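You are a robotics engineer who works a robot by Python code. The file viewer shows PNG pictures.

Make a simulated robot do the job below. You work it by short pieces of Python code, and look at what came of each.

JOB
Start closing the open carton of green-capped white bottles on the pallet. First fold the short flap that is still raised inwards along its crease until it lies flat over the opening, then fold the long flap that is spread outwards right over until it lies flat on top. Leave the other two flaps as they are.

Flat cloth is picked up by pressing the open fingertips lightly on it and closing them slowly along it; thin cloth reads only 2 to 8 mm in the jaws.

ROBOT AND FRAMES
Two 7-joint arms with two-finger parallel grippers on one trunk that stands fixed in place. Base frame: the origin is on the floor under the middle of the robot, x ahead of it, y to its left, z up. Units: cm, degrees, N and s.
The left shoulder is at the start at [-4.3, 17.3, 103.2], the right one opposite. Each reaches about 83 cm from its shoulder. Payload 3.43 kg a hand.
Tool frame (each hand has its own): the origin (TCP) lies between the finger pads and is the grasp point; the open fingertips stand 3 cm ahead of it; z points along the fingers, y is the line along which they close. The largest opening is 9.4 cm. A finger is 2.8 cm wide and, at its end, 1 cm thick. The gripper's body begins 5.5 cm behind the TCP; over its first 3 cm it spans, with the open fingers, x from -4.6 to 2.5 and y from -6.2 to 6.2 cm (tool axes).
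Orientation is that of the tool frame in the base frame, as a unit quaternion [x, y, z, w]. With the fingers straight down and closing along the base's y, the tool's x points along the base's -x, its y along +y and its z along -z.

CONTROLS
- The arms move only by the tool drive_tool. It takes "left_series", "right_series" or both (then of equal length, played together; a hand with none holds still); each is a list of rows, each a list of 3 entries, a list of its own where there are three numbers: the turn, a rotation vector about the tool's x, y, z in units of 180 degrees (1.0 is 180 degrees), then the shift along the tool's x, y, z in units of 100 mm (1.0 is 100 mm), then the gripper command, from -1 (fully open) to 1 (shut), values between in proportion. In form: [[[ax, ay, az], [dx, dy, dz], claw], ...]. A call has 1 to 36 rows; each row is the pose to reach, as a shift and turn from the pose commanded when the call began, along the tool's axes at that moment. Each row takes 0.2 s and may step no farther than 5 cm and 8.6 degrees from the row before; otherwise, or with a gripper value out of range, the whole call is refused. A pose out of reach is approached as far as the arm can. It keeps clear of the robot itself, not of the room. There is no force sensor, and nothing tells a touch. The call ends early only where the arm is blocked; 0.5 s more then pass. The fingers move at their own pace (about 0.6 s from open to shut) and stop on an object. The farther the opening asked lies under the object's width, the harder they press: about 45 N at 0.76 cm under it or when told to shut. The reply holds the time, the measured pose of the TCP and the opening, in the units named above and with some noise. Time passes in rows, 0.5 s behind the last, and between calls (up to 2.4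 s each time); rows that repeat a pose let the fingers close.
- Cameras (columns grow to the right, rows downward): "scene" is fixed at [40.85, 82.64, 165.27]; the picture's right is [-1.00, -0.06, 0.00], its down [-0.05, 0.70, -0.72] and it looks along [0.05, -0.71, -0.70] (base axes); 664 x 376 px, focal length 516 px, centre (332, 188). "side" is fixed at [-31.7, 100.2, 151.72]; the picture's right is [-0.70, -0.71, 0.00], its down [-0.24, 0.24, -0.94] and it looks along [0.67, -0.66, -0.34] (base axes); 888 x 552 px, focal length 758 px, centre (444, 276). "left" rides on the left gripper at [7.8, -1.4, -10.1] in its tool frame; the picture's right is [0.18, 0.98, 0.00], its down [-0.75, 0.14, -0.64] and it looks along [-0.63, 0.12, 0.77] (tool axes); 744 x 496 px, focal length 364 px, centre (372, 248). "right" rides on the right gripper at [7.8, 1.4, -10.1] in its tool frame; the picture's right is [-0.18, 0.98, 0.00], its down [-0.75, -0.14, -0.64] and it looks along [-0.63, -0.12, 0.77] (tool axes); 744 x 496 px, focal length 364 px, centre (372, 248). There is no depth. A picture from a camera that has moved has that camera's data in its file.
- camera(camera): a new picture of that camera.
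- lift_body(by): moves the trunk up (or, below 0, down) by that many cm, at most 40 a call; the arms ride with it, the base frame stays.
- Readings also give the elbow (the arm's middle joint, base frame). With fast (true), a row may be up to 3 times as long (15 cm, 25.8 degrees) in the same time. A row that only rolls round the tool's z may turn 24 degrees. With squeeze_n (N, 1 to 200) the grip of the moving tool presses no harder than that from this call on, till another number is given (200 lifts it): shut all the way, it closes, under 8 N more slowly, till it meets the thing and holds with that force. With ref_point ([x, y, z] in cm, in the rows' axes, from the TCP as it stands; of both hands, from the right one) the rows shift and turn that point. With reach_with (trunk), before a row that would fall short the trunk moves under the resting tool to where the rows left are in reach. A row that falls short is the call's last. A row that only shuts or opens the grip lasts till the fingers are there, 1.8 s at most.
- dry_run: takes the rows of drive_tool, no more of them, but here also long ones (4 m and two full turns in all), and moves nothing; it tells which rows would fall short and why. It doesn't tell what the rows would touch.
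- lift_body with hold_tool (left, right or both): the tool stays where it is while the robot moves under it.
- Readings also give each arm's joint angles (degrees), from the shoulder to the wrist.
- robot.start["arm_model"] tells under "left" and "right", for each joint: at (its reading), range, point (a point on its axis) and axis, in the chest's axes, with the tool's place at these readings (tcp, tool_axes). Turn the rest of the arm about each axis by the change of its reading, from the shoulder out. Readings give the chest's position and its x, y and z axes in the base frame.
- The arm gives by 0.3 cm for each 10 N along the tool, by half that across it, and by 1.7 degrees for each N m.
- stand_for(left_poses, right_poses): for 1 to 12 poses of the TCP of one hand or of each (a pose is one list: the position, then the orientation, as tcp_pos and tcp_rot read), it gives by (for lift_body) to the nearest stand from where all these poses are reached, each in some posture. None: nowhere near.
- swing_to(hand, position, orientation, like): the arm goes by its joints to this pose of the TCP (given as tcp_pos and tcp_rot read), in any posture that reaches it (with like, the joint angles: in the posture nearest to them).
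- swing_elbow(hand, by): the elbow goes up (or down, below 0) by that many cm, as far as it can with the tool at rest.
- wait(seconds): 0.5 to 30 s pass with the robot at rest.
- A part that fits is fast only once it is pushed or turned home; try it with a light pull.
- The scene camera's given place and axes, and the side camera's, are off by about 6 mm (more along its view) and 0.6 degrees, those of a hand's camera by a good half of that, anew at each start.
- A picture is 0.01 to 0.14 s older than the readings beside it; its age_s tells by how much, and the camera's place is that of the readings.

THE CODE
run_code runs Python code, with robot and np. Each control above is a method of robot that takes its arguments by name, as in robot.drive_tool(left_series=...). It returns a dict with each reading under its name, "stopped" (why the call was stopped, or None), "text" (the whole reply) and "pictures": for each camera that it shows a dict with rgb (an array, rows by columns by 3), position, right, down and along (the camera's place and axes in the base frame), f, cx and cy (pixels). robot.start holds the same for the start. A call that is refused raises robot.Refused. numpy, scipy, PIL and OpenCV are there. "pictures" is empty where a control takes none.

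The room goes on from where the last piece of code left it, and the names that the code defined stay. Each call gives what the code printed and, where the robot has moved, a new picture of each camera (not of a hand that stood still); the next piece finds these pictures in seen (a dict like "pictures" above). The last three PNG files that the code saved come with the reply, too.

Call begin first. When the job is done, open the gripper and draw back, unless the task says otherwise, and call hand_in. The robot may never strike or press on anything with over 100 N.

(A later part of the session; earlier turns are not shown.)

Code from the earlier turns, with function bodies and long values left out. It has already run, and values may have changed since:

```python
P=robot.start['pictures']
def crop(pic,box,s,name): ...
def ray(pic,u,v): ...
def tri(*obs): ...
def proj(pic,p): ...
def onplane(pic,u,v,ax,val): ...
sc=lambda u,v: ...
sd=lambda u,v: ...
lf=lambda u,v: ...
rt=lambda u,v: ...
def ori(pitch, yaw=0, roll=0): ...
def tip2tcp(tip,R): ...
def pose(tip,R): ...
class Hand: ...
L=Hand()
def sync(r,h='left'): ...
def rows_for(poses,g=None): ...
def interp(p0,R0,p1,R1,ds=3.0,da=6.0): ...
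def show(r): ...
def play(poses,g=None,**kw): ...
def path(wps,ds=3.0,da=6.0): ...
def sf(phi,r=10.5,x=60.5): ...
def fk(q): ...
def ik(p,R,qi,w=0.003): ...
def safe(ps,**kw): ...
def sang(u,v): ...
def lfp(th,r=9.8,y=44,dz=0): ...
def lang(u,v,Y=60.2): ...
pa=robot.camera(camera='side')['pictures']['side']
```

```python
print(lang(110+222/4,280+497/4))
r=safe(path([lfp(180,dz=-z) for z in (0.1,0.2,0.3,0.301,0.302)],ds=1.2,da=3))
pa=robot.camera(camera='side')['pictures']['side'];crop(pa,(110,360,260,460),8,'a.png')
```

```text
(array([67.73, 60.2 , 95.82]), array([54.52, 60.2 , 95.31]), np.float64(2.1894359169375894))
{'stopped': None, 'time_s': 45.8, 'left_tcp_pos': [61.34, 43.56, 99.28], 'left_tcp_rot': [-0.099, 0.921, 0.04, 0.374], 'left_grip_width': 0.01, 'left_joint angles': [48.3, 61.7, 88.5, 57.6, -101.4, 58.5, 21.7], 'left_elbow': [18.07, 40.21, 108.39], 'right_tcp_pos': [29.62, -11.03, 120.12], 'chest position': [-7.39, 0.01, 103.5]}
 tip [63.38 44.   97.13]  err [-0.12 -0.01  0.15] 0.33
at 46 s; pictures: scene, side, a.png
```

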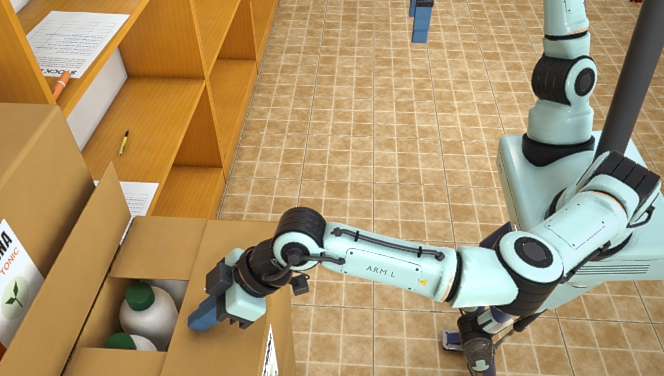

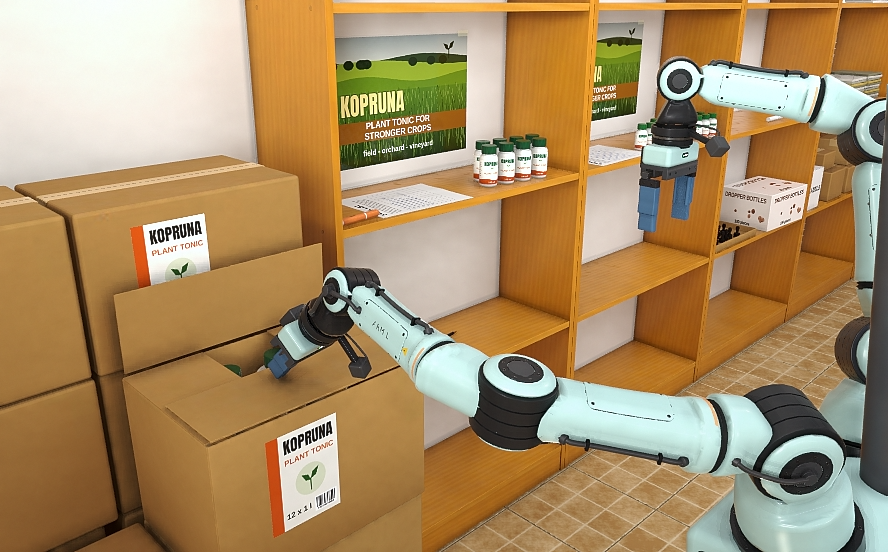

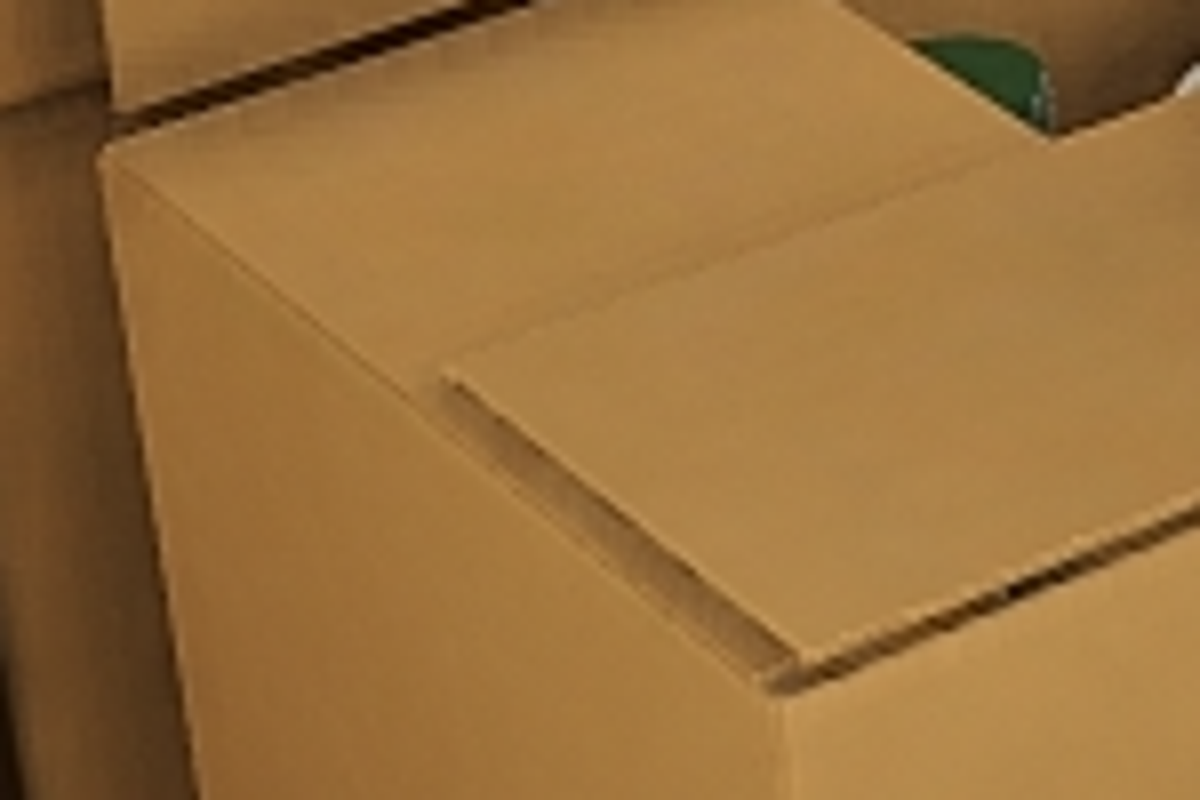

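```python
print(lang(110+445/8,360+378/8))
tp,R=lfp(180)
r=safe(path([((tp[0],tp[1],tp[2]+4),R)],ds=1.0,da=3))
r=safe(path([((56,42,112),R),((42,36,120),ori(55,10))],ds=2.5,da=3))
r=play([(L.p,L.R)]*3,g=-1)
robot.wait(seconds=5)
pa=robot.camera(camera='side')['pictures']['side'];crop(pa,(110,360,260,460),8,'a.png');crop(pa,(90,220,500,552),3,'b.png')
pc=robot.camera(camera='scene')['pictures']['scene'];crop(pc,(0,140,400,376),3,'c.png')
```

```text
(array([67.84, 60.2 , 95.27]), array([54.52, 60.2 , 95.31]), np.float64(-0.1820063566557421))
{'stopped': None, 'time_s': 47.3, 'left_tcp_pos': [61.41, 43.49, 103.51], 'left_tcp_rot': [-0.099, 0.922, 0.041, 0.373], 'left_grip_width': 0.01, 'left_joint angles': [45.5, 59.3, 91.1, 53.3, -100.1, 62.8, 18.5], 'left_elbow': [18.87, 39.14, 110.1], 'right_tcp_pos': [29.65, -11.02, 120.12], 'chest position': [-7.36, 0.01, 103.65]}
 tip [ 63.45  43.94 101.35]  err [-0.05 -0.08  0.08] 0.32
{'stopped': None, 'time_s': 50.4, 'left_tcp_pos': [40.14, 35.63, 122.51], 'left_tcp_rot': [-0.087, 0.949, 0.026, 0.301], 'left_grip_width': 0.01, 'left_joint angles': [75.2, 35.9, 123.4, 81.9, -76.0, 91.2, 30.8], 'left_elbow': [5.2, 41.74, 122.46], 'right_tcp_pos': [29.65, -11.0, 120.11], 'chest position': [-7.42, -0.01, 103.48]}
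 tip [ 41.84  35.94 120.06]  err [-0.17 -0.07  0.05] 0.49
{'stopped': None, 'time_s': 51.8, 'left_tcp_pos': [40.09, 35.58, 122.54], 'left_tcp_rot': [-0.084, 0.95, 0.026, 0.301], 'left_grip_width': 9.43, 'left_joint angles': [75.2, 35.9, 123.5, 82.0, -75.9, 91.3, 30.4], 'left_elbow': [5.2, 41.74, 122.46], 'right_tcp_pos': [29.64, -11.01, 120.12], 'chest position': [-7.43, -0.02, 103.48]}
 tip [ 41.79  35.88 120.09]  err [-0.22 -0.12  0.08] 0.19
at 57 s; pictures: scene, left, side, a.png, b.png, c.png
```

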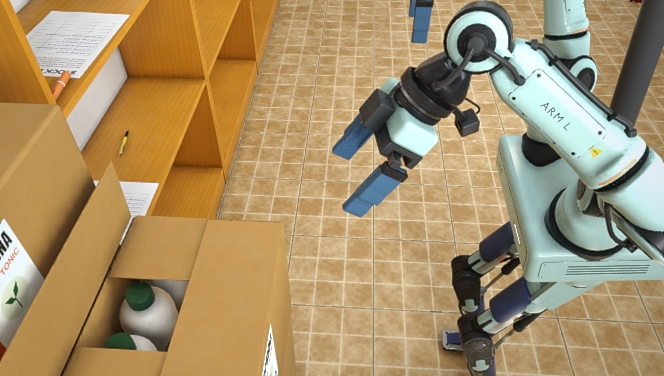

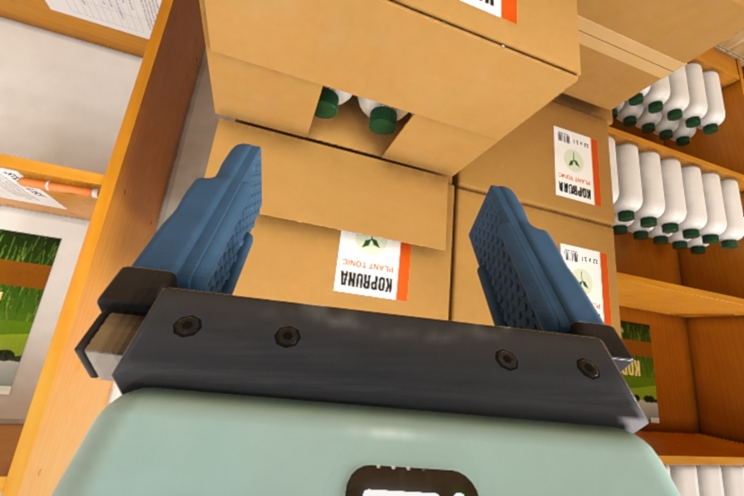

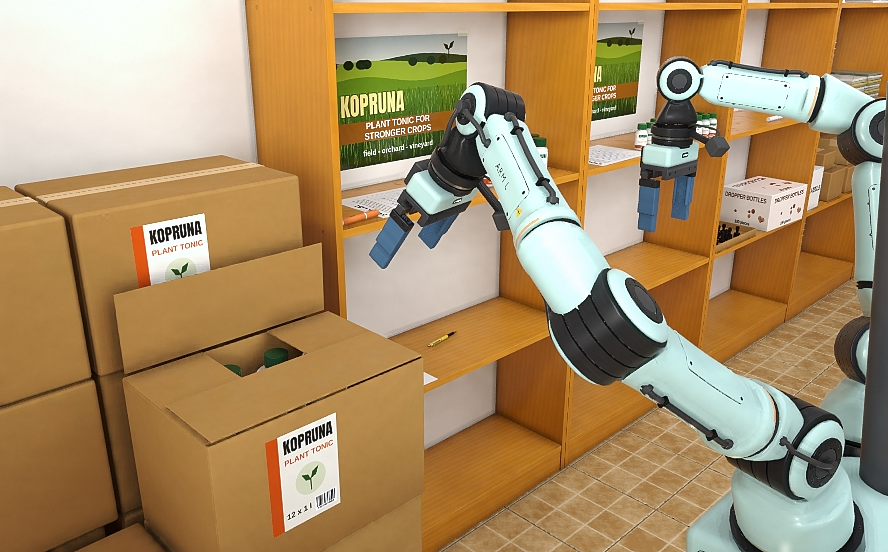

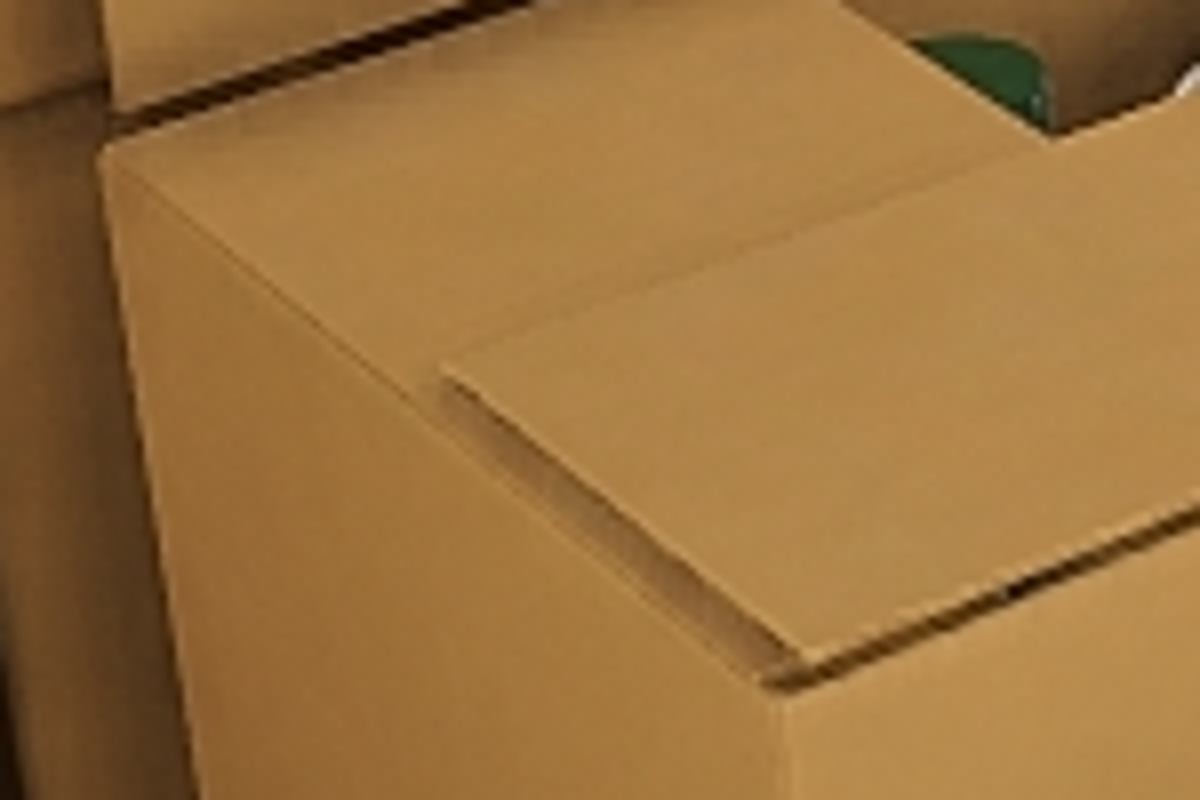

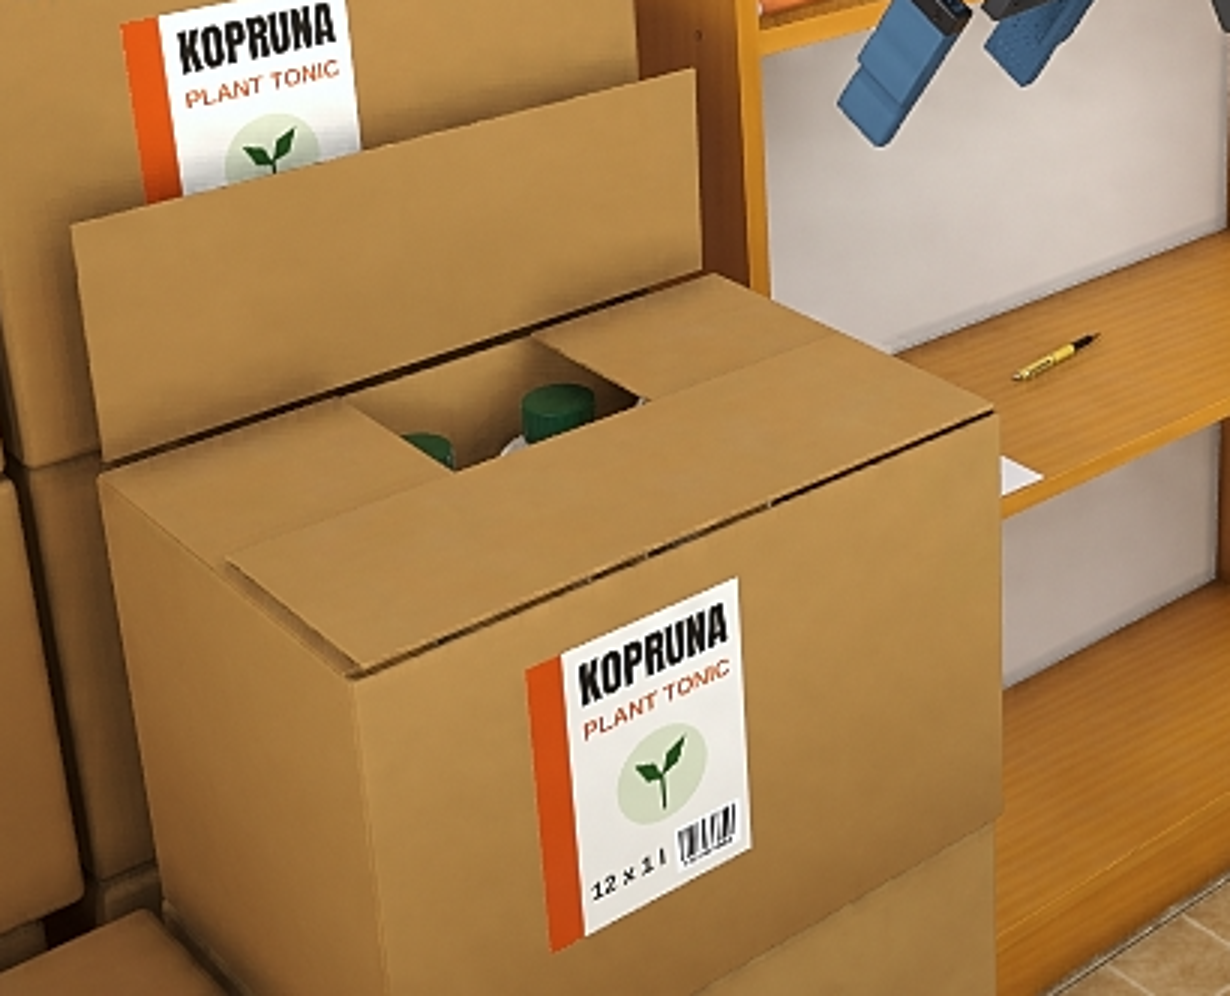

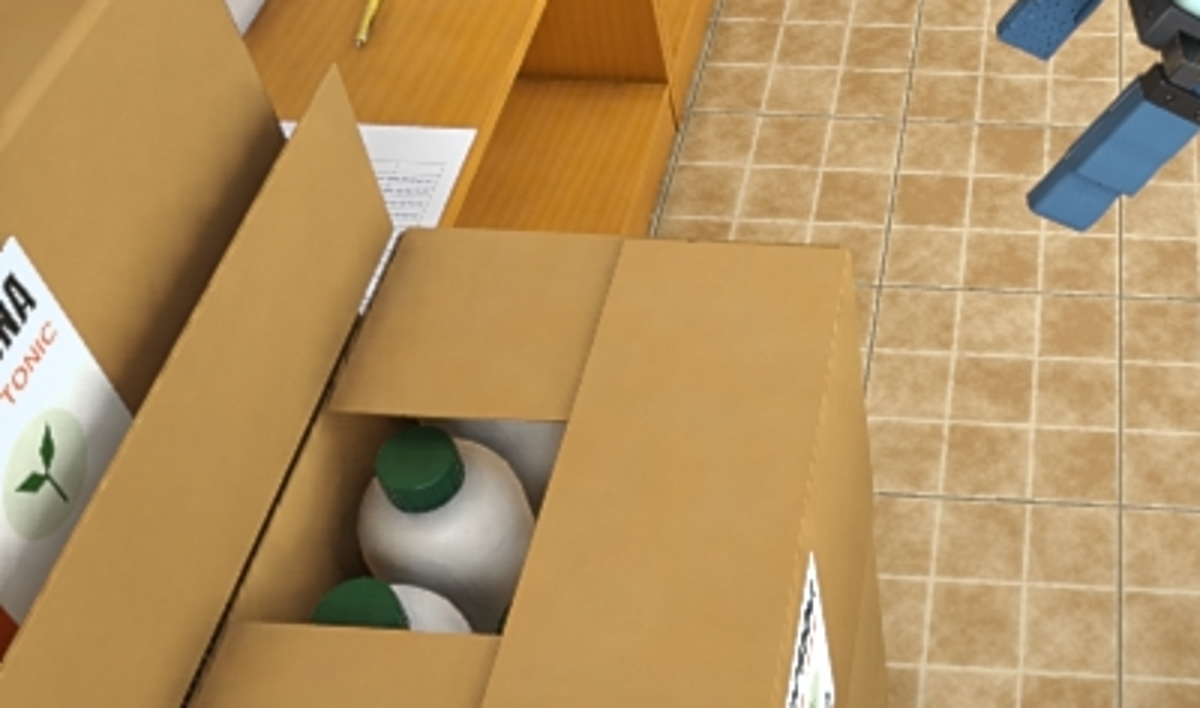

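Request:
hand_in()

```text
Handed in.
```

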